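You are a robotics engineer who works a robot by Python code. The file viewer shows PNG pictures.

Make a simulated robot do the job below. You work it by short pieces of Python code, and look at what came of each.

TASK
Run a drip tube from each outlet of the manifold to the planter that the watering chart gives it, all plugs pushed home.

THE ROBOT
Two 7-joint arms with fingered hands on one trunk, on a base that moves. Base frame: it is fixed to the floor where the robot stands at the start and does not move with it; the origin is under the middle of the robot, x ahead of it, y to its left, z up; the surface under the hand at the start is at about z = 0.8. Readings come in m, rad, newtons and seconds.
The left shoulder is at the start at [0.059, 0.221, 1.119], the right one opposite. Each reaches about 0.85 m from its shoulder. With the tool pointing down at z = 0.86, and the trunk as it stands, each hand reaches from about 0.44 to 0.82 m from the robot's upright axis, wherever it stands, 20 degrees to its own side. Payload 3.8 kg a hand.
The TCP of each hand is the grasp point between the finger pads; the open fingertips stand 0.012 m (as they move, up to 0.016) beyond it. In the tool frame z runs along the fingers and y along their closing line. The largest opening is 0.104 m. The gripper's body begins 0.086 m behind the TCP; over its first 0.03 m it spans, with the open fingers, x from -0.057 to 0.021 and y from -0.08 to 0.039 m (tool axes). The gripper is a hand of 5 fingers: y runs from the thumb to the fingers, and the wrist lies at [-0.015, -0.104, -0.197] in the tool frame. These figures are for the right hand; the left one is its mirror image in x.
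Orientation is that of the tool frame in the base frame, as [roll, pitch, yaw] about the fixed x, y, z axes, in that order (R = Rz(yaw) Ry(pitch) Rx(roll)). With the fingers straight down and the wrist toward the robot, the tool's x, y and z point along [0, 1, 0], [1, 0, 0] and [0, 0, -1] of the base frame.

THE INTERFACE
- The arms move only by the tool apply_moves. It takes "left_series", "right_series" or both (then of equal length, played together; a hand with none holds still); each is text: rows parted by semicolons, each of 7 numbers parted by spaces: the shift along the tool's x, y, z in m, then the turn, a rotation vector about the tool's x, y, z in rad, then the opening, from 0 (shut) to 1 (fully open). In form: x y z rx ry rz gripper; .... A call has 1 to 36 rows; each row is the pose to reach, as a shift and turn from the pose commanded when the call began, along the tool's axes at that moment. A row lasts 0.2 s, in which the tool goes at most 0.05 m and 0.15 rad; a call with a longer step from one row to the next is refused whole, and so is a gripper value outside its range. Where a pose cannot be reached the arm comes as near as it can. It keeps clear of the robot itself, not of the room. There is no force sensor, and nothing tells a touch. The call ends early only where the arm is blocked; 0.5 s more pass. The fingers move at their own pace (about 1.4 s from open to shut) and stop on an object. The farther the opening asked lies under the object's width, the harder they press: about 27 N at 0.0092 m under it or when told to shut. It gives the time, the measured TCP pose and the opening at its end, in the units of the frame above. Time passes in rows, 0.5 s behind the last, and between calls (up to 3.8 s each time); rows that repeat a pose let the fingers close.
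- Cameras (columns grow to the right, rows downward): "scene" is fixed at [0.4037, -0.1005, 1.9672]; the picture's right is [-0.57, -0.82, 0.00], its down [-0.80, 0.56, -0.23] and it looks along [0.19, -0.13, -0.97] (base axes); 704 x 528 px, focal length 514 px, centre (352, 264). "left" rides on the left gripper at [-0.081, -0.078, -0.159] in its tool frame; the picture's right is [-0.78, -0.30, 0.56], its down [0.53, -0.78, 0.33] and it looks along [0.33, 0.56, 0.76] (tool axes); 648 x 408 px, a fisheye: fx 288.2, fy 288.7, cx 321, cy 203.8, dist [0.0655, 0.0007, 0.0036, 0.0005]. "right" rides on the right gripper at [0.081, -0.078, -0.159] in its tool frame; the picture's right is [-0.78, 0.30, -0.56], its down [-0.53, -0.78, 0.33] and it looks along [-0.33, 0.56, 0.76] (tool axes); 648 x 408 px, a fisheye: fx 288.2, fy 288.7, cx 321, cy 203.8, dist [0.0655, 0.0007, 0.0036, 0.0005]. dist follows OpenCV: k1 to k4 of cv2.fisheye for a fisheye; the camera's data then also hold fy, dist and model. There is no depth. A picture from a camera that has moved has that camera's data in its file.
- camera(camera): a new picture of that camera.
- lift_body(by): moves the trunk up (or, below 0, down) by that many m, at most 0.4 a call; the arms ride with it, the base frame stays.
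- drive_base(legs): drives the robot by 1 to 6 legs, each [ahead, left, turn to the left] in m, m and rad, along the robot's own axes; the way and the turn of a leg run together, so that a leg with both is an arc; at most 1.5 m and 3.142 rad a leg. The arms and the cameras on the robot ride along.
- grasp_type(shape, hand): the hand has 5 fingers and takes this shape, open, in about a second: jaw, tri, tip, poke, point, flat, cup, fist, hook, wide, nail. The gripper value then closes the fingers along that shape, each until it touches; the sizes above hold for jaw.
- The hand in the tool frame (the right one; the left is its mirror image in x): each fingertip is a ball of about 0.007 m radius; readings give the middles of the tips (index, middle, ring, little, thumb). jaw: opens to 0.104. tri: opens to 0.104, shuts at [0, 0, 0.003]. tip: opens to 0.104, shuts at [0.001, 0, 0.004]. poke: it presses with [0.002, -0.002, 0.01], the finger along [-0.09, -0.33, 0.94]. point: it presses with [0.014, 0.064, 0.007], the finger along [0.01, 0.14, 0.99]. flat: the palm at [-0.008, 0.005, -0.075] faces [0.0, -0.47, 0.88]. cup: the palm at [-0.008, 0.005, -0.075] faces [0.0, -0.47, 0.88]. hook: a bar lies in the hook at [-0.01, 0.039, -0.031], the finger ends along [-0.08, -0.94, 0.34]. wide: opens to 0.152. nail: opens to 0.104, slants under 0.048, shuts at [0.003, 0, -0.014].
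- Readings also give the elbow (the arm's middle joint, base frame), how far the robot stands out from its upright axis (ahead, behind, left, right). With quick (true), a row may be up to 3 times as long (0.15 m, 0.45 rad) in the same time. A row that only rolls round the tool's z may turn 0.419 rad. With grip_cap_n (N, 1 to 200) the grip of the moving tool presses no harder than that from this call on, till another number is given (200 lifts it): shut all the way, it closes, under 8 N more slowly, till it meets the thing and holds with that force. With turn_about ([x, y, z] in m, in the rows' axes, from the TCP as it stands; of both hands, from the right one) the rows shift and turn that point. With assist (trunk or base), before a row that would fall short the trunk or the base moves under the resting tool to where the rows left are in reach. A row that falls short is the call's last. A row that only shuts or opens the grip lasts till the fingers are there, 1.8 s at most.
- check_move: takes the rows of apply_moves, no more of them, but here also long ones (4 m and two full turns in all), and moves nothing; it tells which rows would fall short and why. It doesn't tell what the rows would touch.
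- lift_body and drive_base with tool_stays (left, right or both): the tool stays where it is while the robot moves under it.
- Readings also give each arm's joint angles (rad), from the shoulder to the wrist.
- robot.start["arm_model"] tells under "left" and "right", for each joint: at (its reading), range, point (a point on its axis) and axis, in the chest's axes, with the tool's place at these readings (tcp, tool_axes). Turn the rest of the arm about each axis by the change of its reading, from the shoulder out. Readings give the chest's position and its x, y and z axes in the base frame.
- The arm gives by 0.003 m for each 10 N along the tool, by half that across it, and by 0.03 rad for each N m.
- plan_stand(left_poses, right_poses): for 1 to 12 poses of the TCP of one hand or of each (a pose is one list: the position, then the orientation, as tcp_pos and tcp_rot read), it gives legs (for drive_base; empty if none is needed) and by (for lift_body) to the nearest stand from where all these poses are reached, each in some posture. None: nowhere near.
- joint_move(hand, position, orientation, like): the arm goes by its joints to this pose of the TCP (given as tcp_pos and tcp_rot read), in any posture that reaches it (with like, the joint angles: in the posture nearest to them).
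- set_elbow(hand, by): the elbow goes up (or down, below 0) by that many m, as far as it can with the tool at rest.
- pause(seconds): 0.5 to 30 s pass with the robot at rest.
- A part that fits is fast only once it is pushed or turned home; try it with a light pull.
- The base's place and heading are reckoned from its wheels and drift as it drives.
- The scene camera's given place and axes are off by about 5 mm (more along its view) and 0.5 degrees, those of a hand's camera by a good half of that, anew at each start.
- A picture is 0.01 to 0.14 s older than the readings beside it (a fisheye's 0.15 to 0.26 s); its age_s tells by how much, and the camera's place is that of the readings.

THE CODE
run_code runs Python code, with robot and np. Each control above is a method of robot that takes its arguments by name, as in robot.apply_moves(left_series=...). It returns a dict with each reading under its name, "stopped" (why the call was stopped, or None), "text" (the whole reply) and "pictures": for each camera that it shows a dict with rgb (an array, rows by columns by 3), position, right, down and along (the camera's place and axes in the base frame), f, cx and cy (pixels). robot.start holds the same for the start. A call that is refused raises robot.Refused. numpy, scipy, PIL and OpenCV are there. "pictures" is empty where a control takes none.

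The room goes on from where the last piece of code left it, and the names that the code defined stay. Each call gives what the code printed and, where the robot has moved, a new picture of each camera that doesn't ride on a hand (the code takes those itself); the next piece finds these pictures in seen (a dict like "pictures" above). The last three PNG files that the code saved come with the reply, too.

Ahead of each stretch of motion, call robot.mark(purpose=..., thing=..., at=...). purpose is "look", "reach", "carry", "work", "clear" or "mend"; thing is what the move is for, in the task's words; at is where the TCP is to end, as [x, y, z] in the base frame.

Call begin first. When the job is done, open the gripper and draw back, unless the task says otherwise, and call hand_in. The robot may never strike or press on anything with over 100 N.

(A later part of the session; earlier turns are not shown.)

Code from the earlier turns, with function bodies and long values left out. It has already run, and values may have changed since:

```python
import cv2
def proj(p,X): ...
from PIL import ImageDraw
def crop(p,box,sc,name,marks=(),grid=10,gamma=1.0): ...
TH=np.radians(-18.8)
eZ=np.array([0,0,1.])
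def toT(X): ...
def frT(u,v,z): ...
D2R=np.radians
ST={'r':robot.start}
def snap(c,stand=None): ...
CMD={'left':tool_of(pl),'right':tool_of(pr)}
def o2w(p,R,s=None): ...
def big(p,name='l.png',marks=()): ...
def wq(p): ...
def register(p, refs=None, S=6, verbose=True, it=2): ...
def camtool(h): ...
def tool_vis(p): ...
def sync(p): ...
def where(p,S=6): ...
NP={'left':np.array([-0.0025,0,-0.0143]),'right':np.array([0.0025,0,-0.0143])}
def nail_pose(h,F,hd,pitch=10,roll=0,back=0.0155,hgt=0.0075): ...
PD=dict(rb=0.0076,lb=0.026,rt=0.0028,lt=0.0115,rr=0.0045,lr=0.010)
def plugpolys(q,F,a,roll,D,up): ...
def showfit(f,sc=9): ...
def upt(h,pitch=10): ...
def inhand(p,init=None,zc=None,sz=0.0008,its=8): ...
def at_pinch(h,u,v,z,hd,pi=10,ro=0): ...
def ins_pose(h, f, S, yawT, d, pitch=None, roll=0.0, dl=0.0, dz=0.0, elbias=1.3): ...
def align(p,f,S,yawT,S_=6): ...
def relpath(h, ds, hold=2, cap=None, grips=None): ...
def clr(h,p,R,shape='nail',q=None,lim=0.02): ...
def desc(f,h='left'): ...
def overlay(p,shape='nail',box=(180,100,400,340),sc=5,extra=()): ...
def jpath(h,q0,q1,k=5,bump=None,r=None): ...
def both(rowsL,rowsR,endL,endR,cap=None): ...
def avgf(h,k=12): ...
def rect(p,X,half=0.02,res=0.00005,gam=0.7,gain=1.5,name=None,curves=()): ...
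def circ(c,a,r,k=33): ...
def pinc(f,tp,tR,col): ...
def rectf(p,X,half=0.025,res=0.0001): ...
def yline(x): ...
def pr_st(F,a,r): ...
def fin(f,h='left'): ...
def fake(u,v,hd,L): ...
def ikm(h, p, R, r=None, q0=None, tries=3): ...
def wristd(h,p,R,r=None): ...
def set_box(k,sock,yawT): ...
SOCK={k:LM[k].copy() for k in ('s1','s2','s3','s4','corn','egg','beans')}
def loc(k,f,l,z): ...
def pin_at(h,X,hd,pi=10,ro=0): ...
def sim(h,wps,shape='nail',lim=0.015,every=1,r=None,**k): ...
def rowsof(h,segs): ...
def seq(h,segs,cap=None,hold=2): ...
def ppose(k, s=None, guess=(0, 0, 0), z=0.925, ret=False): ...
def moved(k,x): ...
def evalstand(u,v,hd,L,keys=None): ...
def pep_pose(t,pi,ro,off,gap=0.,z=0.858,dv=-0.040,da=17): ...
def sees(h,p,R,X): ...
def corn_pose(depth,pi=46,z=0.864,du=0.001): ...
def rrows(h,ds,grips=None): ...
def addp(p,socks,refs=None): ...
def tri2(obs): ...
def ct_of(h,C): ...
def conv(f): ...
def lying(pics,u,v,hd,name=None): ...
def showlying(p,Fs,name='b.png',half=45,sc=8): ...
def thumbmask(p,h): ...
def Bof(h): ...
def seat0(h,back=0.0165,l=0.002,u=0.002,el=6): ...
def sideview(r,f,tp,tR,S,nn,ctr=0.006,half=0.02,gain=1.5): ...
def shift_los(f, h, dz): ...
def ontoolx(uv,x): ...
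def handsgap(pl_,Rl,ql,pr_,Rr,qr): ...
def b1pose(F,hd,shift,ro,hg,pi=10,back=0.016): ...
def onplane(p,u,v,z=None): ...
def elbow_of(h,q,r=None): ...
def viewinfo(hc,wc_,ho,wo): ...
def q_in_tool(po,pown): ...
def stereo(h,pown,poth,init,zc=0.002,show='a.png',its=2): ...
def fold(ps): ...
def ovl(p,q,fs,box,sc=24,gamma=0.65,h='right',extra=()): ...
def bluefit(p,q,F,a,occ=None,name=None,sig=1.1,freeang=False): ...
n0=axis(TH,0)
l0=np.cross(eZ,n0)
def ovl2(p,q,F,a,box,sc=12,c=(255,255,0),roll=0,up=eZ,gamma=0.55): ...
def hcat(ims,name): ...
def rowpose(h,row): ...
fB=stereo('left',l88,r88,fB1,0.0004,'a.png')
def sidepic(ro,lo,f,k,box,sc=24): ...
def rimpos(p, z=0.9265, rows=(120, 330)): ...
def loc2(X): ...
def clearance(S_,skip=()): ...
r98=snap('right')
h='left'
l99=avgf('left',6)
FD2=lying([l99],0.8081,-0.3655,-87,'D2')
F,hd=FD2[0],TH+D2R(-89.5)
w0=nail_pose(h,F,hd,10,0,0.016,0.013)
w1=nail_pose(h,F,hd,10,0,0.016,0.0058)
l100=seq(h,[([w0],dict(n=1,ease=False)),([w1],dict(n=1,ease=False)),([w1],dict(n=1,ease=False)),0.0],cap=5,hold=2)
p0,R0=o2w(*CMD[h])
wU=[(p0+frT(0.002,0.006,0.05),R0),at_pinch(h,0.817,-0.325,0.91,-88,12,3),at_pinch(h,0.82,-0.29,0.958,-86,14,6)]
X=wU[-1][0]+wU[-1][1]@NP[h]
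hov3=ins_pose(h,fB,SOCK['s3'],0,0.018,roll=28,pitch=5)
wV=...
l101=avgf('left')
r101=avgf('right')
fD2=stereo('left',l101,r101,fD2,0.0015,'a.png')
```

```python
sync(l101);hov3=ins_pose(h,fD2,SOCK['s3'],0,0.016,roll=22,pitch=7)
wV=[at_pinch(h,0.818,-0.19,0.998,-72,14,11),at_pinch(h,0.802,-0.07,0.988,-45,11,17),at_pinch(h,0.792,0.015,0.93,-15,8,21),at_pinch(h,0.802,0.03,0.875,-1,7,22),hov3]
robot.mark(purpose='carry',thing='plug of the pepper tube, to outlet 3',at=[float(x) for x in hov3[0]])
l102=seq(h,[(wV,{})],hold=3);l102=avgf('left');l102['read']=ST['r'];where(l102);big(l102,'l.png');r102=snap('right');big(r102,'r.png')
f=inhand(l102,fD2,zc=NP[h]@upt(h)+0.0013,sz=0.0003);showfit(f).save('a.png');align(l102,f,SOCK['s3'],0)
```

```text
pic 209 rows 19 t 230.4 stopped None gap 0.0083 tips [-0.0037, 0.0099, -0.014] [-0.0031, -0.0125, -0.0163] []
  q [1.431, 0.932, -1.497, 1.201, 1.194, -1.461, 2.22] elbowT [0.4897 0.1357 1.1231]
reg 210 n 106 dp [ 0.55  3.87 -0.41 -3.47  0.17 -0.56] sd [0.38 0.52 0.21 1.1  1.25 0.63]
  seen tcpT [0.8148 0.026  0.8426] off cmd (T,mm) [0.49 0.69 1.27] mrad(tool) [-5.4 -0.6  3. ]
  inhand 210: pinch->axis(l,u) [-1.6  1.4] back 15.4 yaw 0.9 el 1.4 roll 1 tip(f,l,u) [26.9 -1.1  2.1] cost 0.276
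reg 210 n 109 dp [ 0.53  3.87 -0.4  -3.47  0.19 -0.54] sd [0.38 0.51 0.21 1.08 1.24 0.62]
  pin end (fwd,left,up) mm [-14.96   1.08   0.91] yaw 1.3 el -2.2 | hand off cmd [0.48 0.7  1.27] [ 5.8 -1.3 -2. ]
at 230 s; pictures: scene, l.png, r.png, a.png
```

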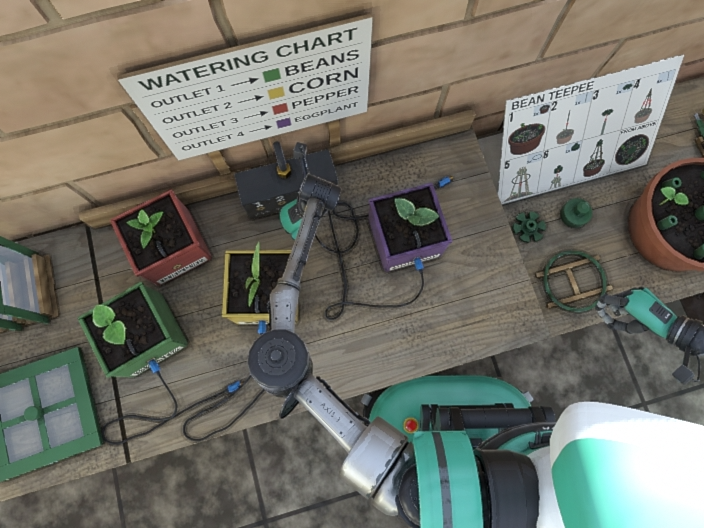

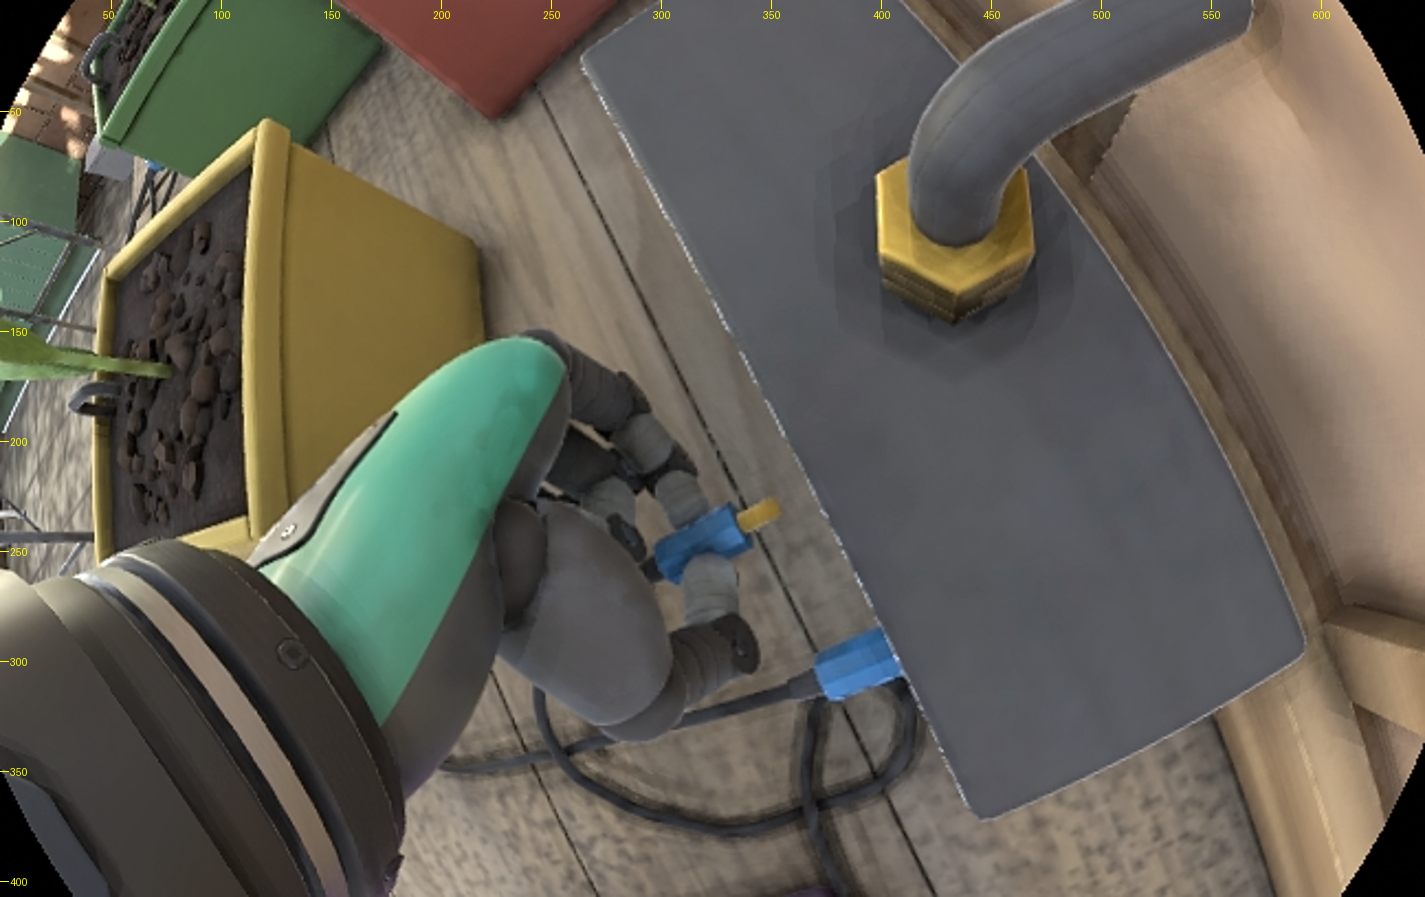

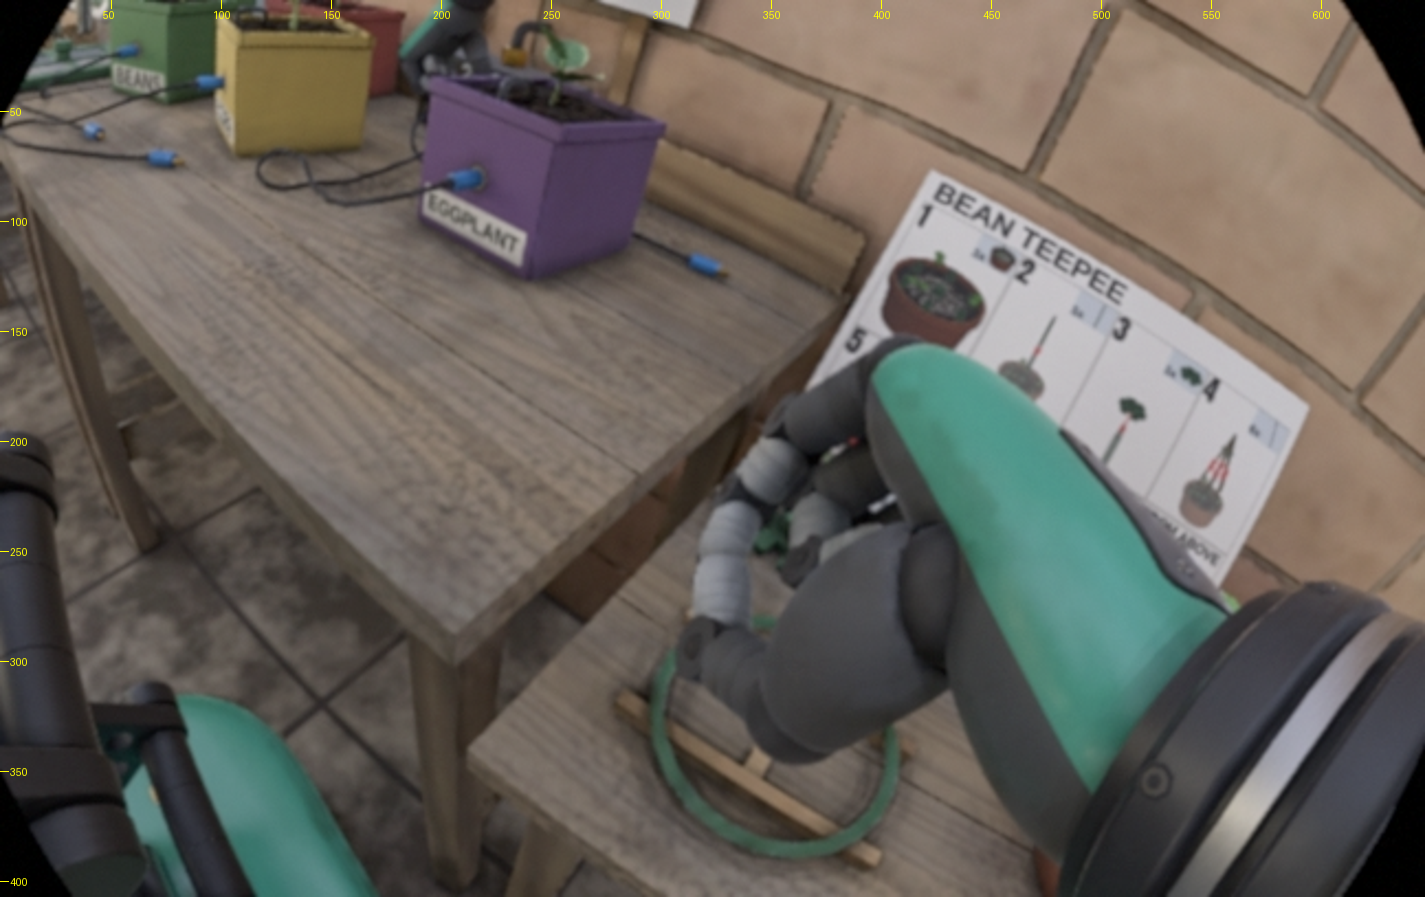

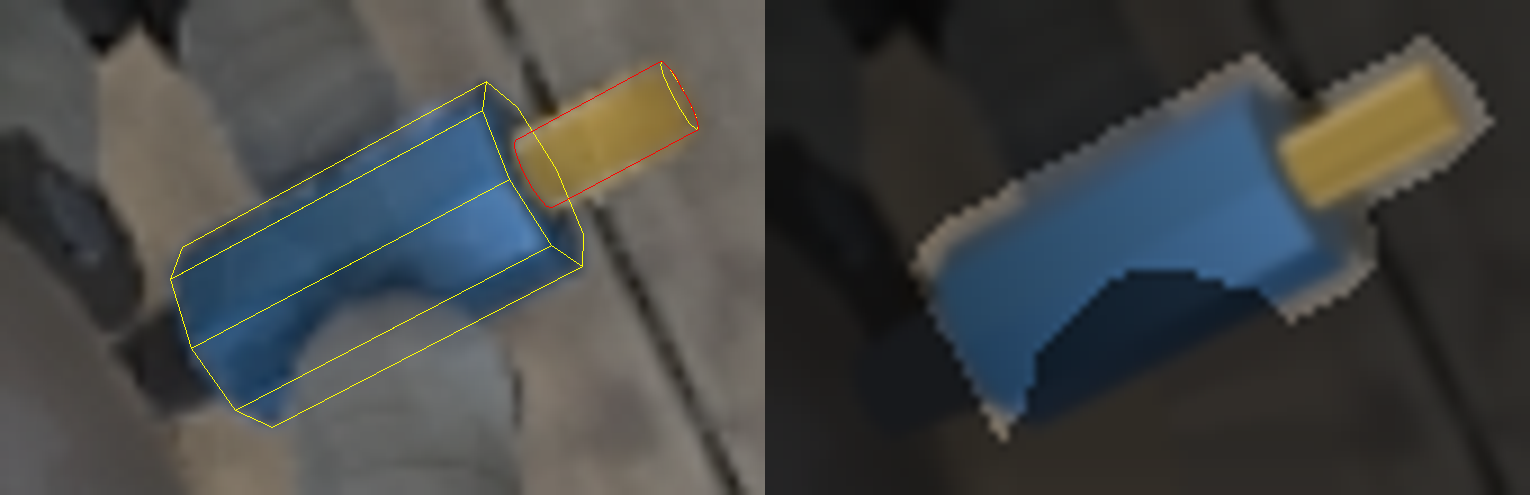

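```python
def blue_edges(p,X0,a,ss,half=0.012):
    # centre and width of the blue body across its axis, measured in the horizontal plane of the axis
    q=wq(p);l=np.cross(eZ,a);l/=np.linalg.norm(l);t=np.arange(-half,half,0.00005);o=[]
    for s in ss:
        uv=proj(q,X0+a*s+t[:,None]*l).astype(np.float32);v=cv2.remap(p['rgb'].astype(np.float32),uv[:,0][None],uv[:,1][None],cv2.INTER_CUBIC)[0]
        b=np.log((v[:,2]+8)/(v[:,0]+8));lo=(np.median(b[:25])+np.median(b[-25:]))/2;hi=np.percentile(b,80);m=t[b>(lo+hi)/2];o.append(((m.min()+m.max())/2*1000,(m.max()-m.min())*1000))
    return np.round(o,2)
print(blue_edges(l102,SOCK['s4'],n0,[-0.010,-0.013,-0.016,-0.019,-0.022]).T)
tp,tR=tool_vis(l102);print(blue_edges(l102,tp+tR@f['F'],tR@f['a'],[-0.003,-0.004,-0.005]).T)
hcat([ovl2(l102,wq(l102),SOCK['s4'],n0,(360,270,430,330),sc=12,gamma=0.8,roll=0),ovl2(l102,camtool(h),f['F'],f['a'],(290,215,360,275),sc=12,gamma=0.8,roll=f['roll'],up=upt(h))],'a.png')
print(toT(wq(l102)['position']))
```

```text
[[ 0.52  1.02  1.25  1.15  1.1 ]
 [15.65 14.85 14.4  14.4  14.5 ]]
[[-0.18 -0.1  -0.05]
 [13.85 14.   14.1 ]]
[0.8777 0.0149 1.0304]
at 230 s; pictures: a.png
```

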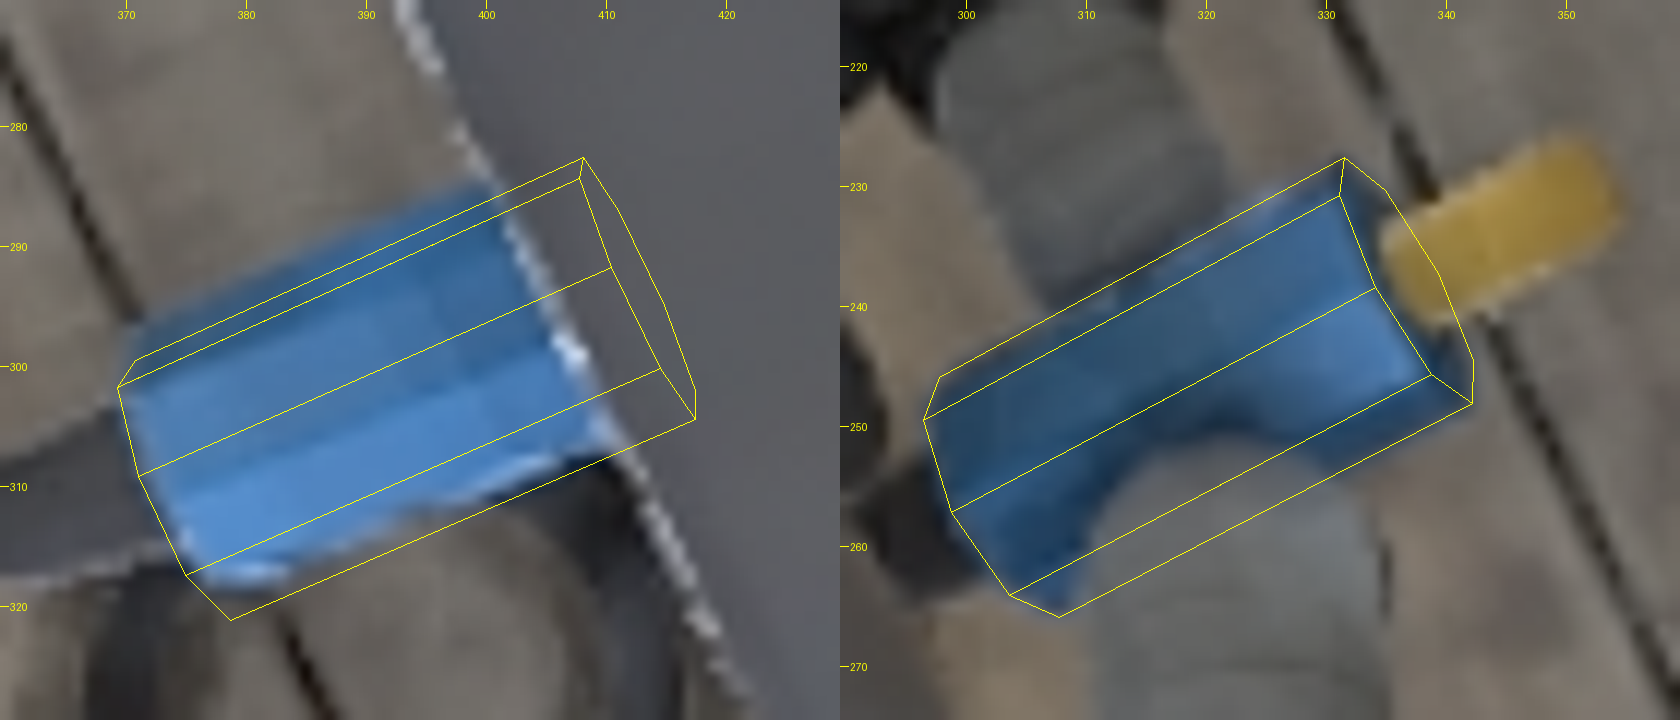

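```python
sync(l102);fD=f;cor=0.00015*l0-0.0008*eZ
ds=[cor+n0*0.005,cor+n0*0.011,cor+n0*0.015,cor+n0*0.018,cor+n0*0.021-eZ*0.0002]
robot.mark(purpose='work',thing='push the plug into outlet 3',at=[float(x) for x in o2w(*CMD[h])[0]+ds[-1]])
l103=relpath(h,ds,hold=2);l103=avgf('left',6);l103['read']=ST['r']
align(l103,fD,SOCK['s3'],0);print(blue_edges(l103,SOCK['s4'],n0,[-0.020,-0.022,-0.024]).T)
hcat([ovl2(p_,camtool(h),fD['F'],fD['a'],(280,215,365,320),sc=8,gamma=0.7,roll=fD['roll'],up=upt(h)) for p_ in (l102,l103)],'a.png')
```

```text
pic 212 rows 7 t 232.3 stopped None gap 0.0085 tips [-0.0044, 0.0098, -0.0143] [-0.0031, -0.0125, -0.0163] []
  q [1.435, 0.859, -1.487, 1.066, 1.192, -1.442, 2.161] elbowT [0.4979 0.1158 1.1201]
reg 213 n 65 dp [-0.09  2.82 -1.33 -5.17  0.07  1.36] sd [0.49 0.64 0.32 1.36 1.63 0.79]
  pin end (fwd,left,up) mm [5.57 1.87 0.94] yaw 1.5 el -1.9 | hand off cmd [-0.39  0.49  0.91] [-4.5 -5.   3.2]
[[ 1.87  2.    1.72]
 [14.85 14.6  14.25]]
at 232 s; pictures: scene, a.png
```

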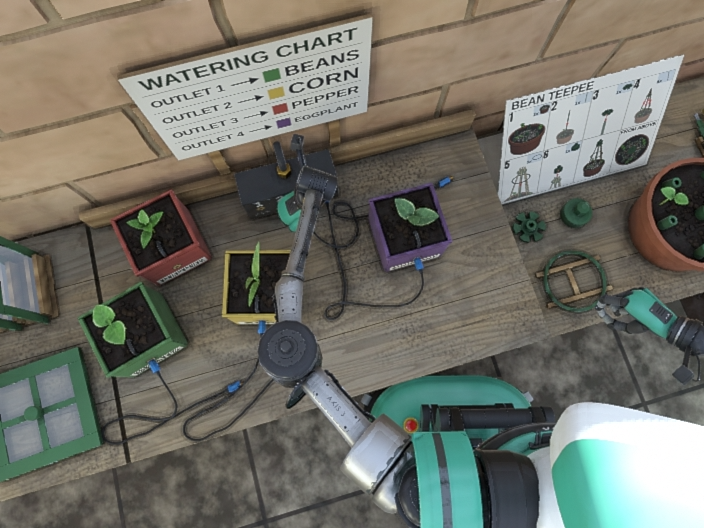

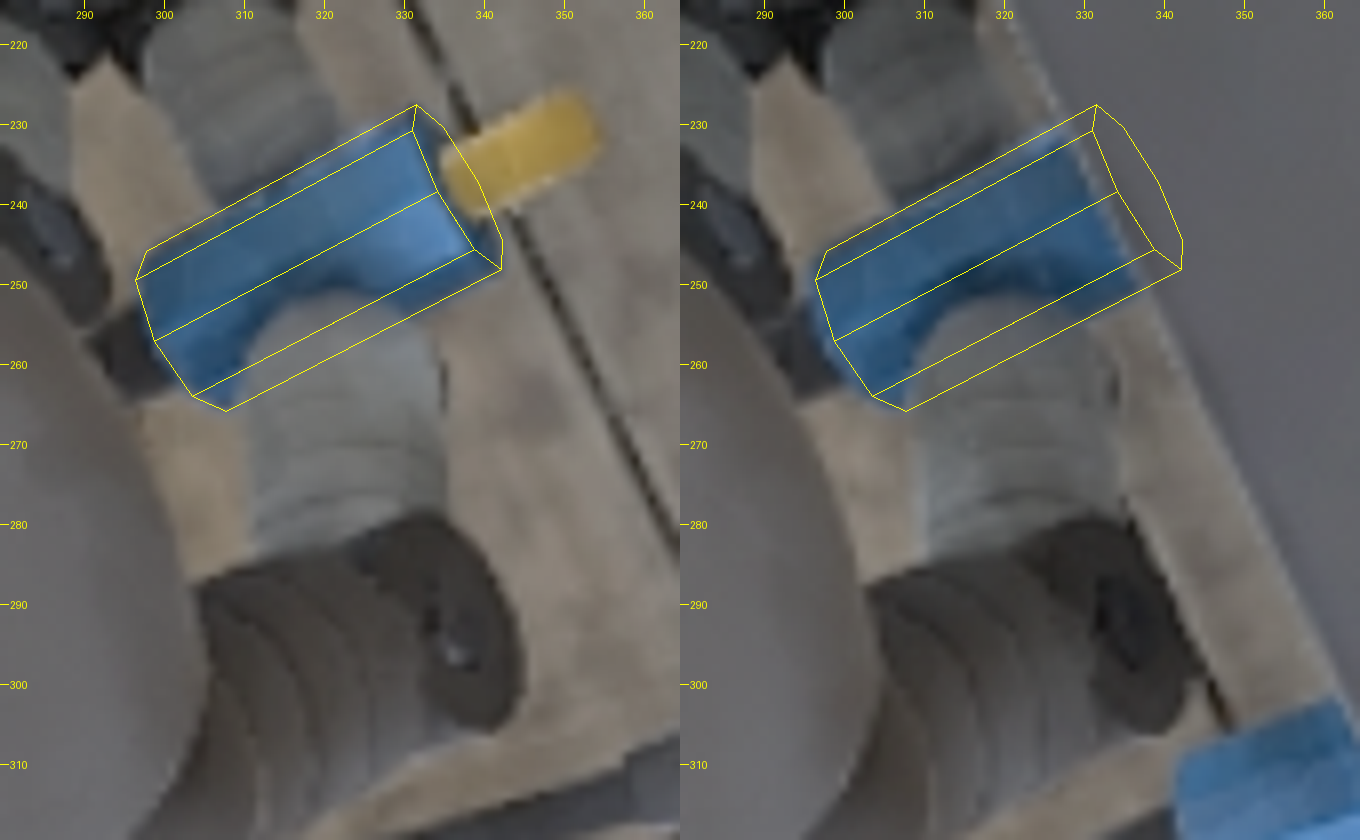

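```python
ds=[n0*0.004-eZ*0.0004,n0*0.008-eZ*0.0008+l0*0.0003,n0*0.011-eZ*0.001+l0*0.0005,n0*0.013-eZ*0.001+l0*0.0005]
robot.mark(purpose='work',thing='push the plug home in outlet 3',at=[float(x) for x in o2w(*CMD[h])[0]+ds[-1]])
l104=relpath(h,ds,hold=2);l104=avgf('left',6);l104['read']=ST['r']
align(l104,fD,SOCK['s3'],0)
def pair(p,ks,box,sc=9):
    im=crop(p,box,sc,None,grid=10,gamma=0.65);d=ImageDraw.Draw(im)
    for k_ in ks:
        for k,uv in plugpolys(wq(p),SOCK[k_],n0,0,PD,eZ):
            if k[0]=='b': P_=[tuple((x-box[:2]+0.5)*sc) for x in uv];d.line(P_+[P_[0]],fill=(255,255,0))
    return im
pair(l104,['s3','s4'],(280,215,385,340)).save('a.png')
```

```text
pic 214 rows 6 t 233.7 stopped None gap 0.0084 tips [-0.0044, 0.0098, -0.0143] [0.001, -0.0124, -0.0165] []
  q [1.436, 0.812, -1.482, 0.979, 1.19, -1.435, 2.126] elbowT [0.5044 0.1035 1.1187]
reg 215 n 77 dp [-0.29  2.71 -1.14 -3.17 -1.24 -1.41] sd [0.43 0.53 0.28 1.1  1.42 0.72]
  pin end (fwd,left,up) mm [12.79  2.67 -0.12] yaw 1.6 el -1.9 | hand off cmd [-6.15  0.76  0.84] [-1.  -4.8  6.3]
at 234 s; pictures: scene, a.png
```

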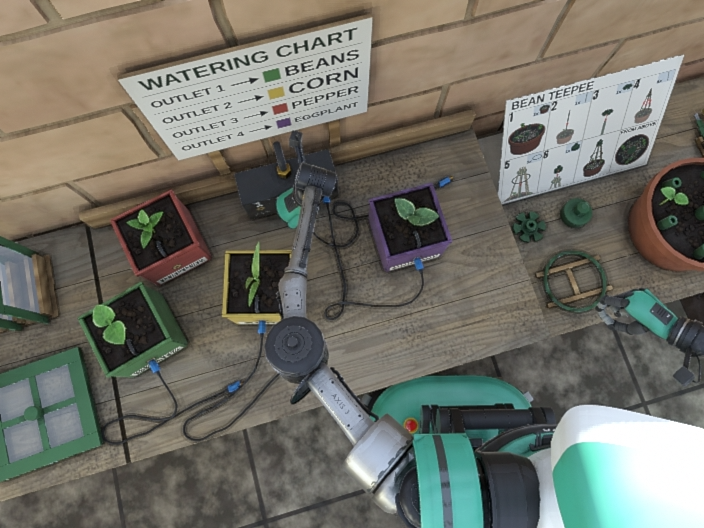

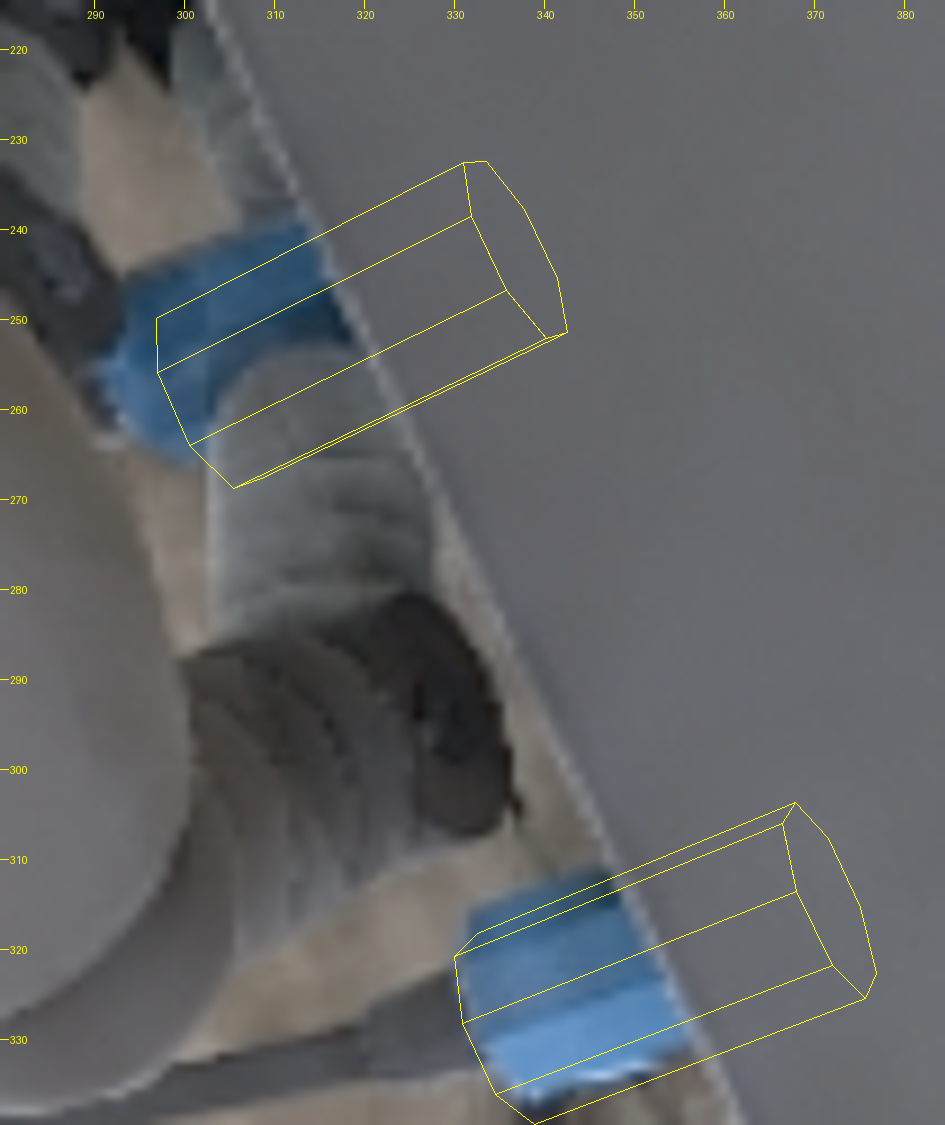

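```python
ds=[n0*0.001-l0*0.0008,n0*0.0025-l0*0.001]
robot.mark(purpose='work',thing='push the plug home in outlet 3',at=[float(x) for x in o2w(*CMD[h])[0]+ds[-1]])
l105=relpath(h,ds,hold=2);l105=avgf('left',6);l105['read']=ST['r']
align(l105,fD,SOCK['s3'],0);hcat([pair(p_,['s3','s4'],(280,215,370,340),8) for p_ in (l104,l105)],'a.png')
```

```text
pic 216 rows 4 t 234.7 stopped None gap 0.0085 tips [-0.0044, 0.0098, -0.0143] [0.001, -0.0124, -0.0165] []
  q [1.438, 0.799, -1.478, 0.958, 1.19, -1.433, 2.117] elbowT [0.5072 0.1001 1.1165]
reg 217 n 80 dp [-1.55  3.1  -0.15 -3.86 -2.28 -1.29] sd [0.46 0.62 0.3  1.26 1.53 0.77]
  pin end (fwd,left,up) mm [15.42  2.49 -0.02] yaw 1.8 el -1.8 | hand off cmd [-5.99  1.46  0.94] [-2.5 -5.4  9.6]
at 235 s; pictures: scene, a.png
```

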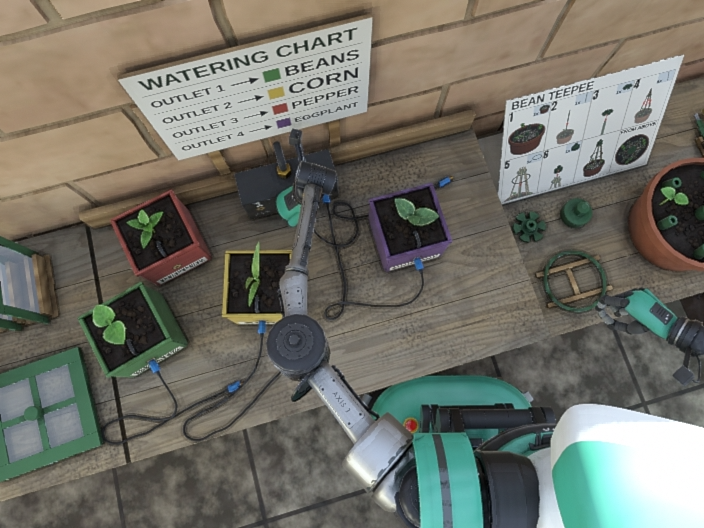

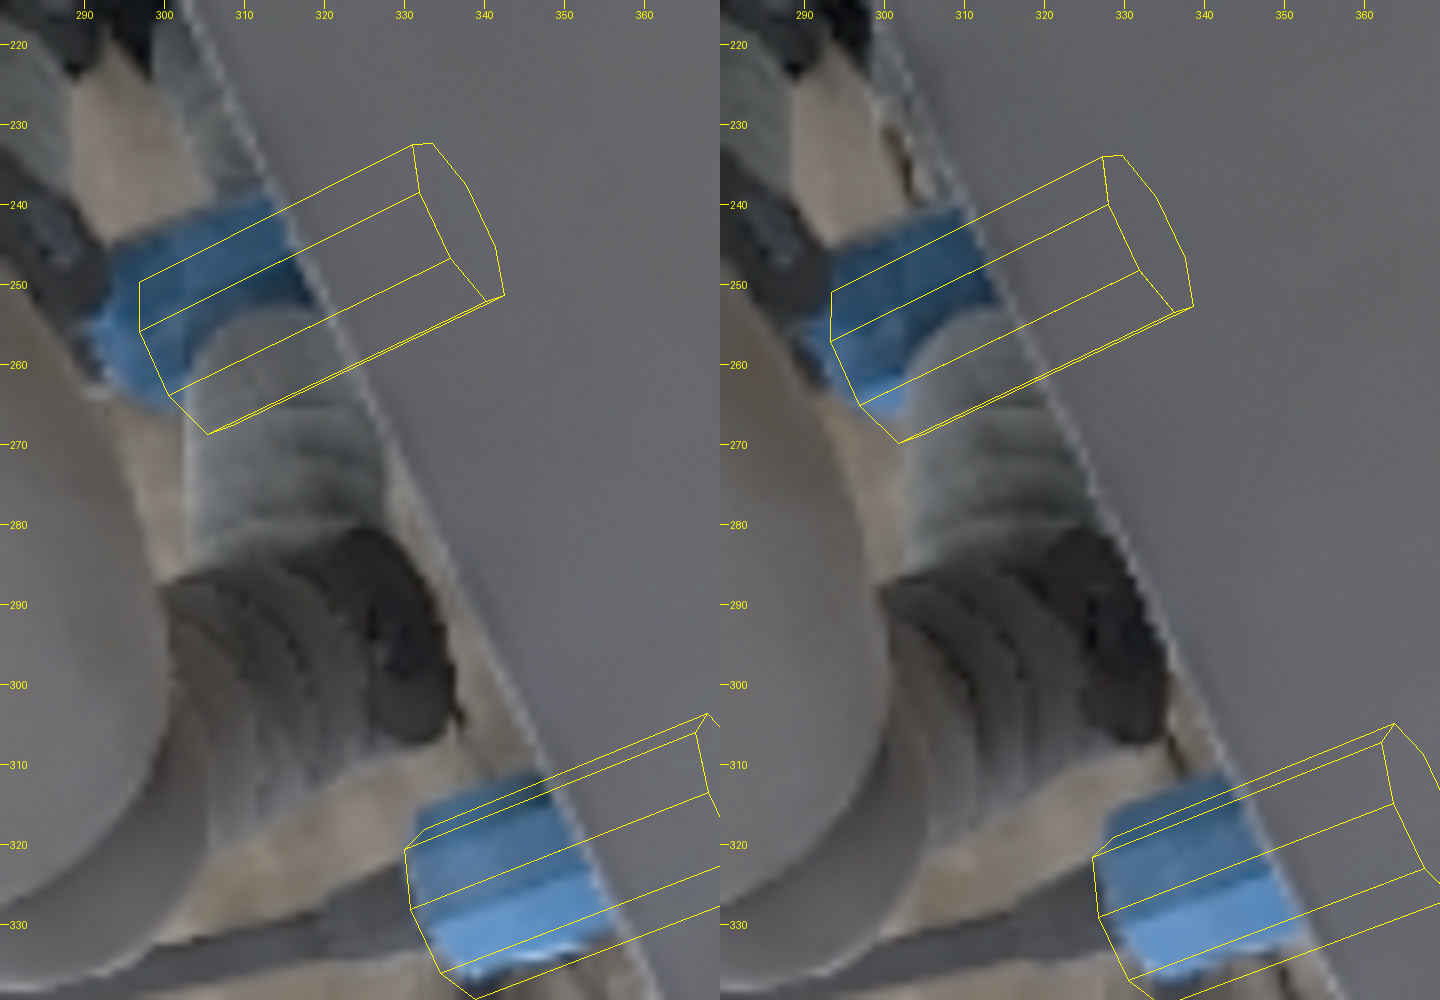

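```python
import inspect
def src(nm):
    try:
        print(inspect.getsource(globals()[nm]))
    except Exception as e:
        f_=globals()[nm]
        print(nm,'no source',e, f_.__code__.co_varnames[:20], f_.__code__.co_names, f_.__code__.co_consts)
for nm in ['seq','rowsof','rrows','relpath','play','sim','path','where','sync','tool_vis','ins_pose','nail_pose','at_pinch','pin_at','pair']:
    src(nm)
```

```text
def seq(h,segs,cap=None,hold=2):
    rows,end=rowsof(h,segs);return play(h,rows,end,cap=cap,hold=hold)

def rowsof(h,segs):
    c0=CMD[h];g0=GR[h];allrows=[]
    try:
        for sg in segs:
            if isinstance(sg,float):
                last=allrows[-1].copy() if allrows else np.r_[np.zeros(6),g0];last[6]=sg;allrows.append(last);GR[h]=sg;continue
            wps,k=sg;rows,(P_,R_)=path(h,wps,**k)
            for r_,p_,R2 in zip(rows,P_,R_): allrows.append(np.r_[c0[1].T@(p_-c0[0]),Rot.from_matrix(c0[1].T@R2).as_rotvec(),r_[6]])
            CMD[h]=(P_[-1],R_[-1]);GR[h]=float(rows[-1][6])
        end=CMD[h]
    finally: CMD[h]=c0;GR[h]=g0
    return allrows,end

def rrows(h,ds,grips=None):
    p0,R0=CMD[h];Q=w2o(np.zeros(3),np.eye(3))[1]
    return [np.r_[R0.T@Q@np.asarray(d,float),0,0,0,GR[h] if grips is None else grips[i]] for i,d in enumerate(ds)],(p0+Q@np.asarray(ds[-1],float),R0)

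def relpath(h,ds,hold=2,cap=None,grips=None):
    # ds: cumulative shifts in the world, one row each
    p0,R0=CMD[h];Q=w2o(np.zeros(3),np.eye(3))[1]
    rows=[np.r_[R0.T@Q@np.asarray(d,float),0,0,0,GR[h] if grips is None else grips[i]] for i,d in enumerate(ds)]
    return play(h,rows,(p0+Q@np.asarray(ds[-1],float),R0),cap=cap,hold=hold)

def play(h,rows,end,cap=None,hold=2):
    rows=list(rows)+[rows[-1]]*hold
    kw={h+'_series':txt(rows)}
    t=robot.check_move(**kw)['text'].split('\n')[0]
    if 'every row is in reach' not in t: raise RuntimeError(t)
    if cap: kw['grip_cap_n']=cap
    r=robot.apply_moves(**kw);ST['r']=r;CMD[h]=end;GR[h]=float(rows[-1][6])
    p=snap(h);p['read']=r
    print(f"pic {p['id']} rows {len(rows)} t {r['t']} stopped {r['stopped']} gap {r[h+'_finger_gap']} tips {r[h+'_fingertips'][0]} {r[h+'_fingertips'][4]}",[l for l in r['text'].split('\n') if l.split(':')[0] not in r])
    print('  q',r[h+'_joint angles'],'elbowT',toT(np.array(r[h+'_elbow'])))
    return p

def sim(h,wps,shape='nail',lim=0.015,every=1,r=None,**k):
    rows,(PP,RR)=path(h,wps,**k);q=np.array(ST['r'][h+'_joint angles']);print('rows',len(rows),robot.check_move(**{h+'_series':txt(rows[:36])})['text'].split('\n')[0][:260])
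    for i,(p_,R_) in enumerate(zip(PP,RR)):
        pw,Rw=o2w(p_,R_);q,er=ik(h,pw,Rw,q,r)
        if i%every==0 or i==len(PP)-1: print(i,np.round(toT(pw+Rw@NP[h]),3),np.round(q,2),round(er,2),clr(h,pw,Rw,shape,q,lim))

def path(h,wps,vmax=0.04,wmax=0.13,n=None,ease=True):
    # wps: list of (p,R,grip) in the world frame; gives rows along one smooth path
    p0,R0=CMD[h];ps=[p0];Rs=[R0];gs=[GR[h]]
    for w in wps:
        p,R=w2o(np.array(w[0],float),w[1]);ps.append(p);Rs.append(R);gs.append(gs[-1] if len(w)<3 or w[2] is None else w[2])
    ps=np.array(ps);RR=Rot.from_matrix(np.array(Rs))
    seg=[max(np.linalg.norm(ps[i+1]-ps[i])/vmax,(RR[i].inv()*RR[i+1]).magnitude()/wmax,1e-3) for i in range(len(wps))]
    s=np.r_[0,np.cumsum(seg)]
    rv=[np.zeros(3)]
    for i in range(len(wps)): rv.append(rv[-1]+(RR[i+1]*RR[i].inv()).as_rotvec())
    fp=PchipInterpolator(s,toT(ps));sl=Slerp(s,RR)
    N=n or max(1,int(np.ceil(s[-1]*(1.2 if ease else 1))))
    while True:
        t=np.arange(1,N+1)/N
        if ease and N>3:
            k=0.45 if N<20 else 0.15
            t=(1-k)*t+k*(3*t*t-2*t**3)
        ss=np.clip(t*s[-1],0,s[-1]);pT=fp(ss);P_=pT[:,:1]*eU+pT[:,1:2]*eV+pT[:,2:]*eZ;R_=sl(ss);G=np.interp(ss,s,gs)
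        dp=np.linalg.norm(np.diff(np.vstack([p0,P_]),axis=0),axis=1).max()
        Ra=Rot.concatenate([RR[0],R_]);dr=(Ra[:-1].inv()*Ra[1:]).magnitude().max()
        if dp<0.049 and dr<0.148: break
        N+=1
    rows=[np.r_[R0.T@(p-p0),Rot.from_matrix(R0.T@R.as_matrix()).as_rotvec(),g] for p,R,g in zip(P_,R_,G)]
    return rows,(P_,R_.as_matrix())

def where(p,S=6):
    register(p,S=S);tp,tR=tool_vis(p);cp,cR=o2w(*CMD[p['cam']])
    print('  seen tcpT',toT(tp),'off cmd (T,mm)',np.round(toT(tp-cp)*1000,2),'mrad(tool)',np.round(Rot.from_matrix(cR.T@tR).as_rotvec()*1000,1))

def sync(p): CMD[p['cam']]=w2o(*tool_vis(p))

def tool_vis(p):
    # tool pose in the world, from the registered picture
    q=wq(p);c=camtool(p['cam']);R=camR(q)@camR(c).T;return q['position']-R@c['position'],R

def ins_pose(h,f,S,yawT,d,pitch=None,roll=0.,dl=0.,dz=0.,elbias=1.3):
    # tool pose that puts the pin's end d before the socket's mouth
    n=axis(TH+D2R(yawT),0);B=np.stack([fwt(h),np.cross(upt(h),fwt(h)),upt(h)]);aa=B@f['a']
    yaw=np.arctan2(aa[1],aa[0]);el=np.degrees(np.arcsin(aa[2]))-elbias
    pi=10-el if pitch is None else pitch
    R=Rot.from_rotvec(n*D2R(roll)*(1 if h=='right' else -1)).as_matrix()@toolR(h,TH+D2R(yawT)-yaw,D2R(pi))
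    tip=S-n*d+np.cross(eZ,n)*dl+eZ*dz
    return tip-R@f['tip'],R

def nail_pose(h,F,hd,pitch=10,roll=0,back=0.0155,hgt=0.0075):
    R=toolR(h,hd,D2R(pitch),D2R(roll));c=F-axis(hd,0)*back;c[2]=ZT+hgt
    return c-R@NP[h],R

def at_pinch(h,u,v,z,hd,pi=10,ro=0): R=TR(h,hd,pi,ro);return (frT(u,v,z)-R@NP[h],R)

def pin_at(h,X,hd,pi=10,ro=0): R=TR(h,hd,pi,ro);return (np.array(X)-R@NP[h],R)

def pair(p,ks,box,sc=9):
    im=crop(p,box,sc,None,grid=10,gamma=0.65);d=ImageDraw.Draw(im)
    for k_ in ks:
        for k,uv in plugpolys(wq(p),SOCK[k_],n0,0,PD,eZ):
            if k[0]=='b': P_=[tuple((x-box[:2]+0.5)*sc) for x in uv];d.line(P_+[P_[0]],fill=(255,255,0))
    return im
at 235 s; pictures: none, as the robot has not moved
```

```python
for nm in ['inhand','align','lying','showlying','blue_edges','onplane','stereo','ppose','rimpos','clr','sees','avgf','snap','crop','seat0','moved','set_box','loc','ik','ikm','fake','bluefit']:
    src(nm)
p=avgf('left');where(p)
hcat([pair(p,['s3','s4'],(280,215,370,340),8)],'a.png');big(p)
```

```text
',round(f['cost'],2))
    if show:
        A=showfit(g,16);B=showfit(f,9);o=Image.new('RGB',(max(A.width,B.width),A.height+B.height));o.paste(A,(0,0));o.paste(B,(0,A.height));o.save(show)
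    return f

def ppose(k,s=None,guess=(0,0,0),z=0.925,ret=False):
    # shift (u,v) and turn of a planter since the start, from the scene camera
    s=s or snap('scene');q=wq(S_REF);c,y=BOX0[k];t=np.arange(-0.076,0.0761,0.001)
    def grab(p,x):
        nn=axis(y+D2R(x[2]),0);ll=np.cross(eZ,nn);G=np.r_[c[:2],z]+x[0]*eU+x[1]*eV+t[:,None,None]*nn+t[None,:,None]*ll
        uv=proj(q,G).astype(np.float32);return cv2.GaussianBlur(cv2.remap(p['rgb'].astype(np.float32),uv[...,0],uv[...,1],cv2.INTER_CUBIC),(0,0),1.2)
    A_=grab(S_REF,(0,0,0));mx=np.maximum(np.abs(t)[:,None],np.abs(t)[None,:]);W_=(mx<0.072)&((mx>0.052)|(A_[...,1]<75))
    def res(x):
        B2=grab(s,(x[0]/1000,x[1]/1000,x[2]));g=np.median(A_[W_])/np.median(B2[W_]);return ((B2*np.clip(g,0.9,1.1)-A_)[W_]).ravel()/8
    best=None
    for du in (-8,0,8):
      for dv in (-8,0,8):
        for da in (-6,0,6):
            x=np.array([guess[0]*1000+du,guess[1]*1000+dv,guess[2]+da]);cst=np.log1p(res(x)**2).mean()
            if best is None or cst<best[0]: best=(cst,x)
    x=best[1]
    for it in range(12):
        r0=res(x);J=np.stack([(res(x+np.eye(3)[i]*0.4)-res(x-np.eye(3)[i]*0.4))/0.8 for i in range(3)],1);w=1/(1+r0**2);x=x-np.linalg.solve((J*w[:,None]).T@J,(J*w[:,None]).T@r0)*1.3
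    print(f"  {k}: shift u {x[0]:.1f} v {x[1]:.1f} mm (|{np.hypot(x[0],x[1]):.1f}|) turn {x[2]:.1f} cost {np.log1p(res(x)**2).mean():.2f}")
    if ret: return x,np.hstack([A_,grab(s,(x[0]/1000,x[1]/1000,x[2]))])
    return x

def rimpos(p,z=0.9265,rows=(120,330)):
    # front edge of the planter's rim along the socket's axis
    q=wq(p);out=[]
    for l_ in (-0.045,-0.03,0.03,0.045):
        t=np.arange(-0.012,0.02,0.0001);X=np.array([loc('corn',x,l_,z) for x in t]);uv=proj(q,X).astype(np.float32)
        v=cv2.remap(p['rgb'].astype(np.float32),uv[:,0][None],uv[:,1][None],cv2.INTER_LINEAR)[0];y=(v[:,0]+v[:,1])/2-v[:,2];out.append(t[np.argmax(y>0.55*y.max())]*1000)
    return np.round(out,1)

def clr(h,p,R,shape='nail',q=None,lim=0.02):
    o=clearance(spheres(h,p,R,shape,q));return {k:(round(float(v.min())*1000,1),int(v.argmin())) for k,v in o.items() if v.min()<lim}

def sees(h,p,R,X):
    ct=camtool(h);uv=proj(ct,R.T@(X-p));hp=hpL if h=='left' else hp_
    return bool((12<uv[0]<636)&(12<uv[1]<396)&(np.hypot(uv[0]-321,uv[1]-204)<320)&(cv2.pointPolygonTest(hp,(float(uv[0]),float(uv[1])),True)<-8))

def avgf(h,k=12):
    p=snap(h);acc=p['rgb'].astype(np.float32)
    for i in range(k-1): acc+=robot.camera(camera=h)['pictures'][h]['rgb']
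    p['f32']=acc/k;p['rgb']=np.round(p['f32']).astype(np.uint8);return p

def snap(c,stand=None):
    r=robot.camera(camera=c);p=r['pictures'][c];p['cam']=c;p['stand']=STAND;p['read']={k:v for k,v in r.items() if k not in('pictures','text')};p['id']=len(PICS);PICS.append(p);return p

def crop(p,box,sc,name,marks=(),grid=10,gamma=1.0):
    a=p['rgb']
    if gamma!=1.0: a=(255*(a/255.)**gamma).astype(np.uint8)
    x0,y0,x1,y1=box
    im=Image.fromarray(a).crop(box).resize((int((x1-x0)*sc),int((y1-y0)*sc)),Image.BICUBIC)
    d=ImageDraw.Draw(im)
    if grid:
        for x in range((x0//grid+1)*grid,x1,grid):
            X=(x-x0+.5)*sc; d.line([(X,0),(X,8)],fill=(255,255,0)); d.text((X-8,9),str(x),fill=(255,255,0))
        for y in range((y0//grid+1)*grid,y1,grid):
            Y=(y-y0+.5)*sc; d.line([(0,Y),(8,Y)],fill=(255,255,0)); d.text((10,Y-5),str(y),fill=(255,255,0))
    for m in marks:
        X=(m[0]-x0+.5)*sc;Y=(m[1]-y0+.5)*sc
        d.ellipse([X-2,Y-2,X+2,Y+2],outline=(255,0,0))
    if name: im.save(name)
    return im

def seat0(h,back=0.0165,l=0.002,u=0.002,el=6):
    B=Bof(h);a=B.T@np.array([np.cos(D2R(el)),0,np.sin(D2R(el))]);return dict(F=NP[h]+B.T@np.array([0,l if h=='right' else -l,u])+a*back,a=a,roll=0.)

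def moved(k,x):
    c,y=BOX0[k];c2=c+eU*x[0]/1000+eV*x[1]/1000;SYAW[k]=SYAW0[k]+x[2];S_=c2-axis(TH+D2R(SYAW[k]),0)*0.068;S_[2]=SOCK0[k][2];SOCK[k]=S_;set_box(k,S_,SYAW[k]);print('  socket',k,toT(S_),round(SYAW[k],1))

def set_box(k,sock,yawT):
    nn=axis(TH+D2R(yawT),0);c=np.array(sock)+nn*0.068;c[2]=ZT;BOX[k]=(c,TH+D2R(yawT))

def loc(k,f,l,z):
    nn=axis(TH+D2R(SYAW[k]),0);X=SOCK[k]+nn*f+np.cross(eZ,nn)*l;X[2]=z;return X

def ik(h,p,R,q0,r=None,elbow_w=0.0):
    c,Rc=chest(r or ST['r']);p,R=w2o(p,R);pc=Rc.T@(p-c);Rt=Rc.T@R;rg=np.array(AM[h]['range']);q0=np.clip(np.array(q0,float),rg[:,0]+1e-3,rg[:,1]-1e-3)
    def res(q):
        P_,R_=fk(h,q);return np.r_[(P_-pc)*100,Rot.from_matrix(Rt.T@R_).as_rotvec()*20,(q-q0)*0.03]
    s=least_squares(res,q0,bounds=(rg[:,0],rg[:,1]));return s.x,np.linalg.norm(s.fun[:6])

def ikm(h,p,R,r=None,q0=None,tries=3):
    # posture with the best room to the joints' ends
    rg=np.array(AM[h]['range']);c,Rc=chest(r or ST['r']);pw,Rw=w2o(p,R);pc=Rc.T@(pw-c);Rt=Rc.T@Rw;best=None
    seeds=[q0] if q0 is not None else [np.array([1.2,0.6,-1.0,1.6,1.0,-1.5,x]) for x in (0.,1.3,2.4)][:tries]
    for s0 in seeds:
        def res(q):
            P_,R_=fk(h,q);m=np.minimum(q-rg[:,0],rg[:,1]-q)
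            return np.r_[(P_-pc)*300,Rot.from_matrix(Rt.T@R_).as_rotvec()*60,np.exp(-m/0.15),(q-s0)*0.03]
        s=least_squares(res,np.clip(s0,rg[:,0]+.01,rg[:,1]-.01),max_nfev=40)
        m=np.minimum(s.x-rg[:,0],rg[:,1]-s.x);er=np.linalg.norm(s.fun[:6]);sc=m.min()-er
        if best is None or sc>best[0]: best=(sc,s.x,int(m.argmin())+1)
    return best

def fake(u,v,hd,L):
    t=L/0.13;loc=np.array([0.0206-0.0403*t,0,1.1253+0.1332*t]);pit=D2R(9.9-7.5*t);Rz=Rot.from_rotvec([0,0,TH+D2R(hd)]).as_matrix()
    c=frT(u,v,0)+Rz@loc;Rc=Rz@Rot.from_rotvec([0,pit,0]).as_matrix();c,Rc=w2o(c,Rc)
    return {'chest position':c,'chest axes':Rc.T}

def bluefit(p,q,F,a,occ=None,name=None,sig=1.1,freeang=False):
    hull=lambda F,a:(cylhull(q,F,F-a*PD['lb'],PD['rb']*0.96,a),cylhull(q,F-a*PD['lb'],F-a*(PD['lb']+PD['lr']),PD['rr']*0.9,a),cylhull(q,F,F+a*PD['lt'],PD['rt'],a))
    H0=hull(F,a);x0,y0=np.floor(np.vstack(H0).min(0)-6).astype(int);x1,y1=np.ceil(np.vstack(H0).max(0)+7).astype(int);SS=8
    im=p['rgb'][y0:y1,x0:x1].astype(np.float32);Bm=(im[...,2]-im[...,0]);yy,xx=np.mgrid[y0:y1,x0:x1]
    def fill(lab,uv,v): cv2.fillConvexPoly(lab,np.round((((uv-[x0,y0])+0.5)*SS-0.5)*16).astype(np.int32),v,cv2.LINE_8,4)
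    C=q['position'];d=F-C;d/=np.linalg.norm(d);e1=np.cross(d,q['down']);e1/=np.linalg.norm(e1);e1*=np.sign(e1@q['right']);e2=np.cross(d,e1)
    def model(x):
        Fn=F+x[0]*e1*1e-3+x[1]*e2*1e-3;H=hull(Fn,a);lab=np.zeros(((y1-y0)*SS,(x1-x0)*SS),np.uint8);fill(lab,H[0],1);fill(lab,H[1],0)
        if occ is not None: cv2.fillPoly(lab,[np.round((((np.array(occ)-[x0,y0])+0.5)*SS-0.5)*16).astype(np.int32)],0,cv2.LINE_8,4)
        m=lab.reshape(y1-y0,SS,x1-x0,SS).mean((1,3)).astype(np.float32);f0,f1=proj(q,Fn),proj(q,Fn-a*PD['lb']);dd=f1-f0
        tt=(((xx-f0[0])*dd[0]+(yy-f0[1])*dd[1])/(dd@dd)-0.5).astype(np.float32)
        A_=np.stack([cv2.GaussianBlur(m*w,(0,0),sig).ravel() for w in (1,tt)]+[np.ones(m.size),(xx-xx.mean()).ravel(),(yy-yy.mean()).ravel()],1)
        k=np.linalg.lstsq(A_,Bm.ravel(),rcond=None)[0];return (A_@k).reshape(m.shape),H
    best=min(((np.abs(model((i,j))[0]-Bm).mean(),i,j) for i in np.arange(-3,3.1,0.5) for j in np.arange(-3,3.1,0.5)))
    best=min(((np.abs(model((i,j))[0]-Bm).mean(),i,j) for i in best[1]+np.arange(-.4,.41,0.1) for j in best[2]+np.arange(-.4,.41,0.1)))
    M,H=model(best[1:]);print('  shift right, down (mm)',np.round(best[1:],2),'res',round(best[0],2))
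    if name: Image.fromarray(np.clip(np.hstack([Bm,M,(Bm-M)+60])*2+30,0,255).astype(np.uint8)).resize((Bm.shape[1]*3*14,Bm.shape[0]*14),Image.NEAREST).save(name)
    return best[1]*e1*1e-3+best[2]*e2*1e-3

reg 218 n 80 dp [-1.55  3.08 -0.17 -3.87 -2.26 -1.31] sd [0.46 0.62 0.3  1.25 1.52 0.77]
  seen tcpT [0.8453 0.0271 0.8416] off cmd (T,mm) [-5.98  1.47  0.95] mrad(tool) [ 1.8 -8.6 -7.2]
at 235 s; pictures: a.png, l.png
```

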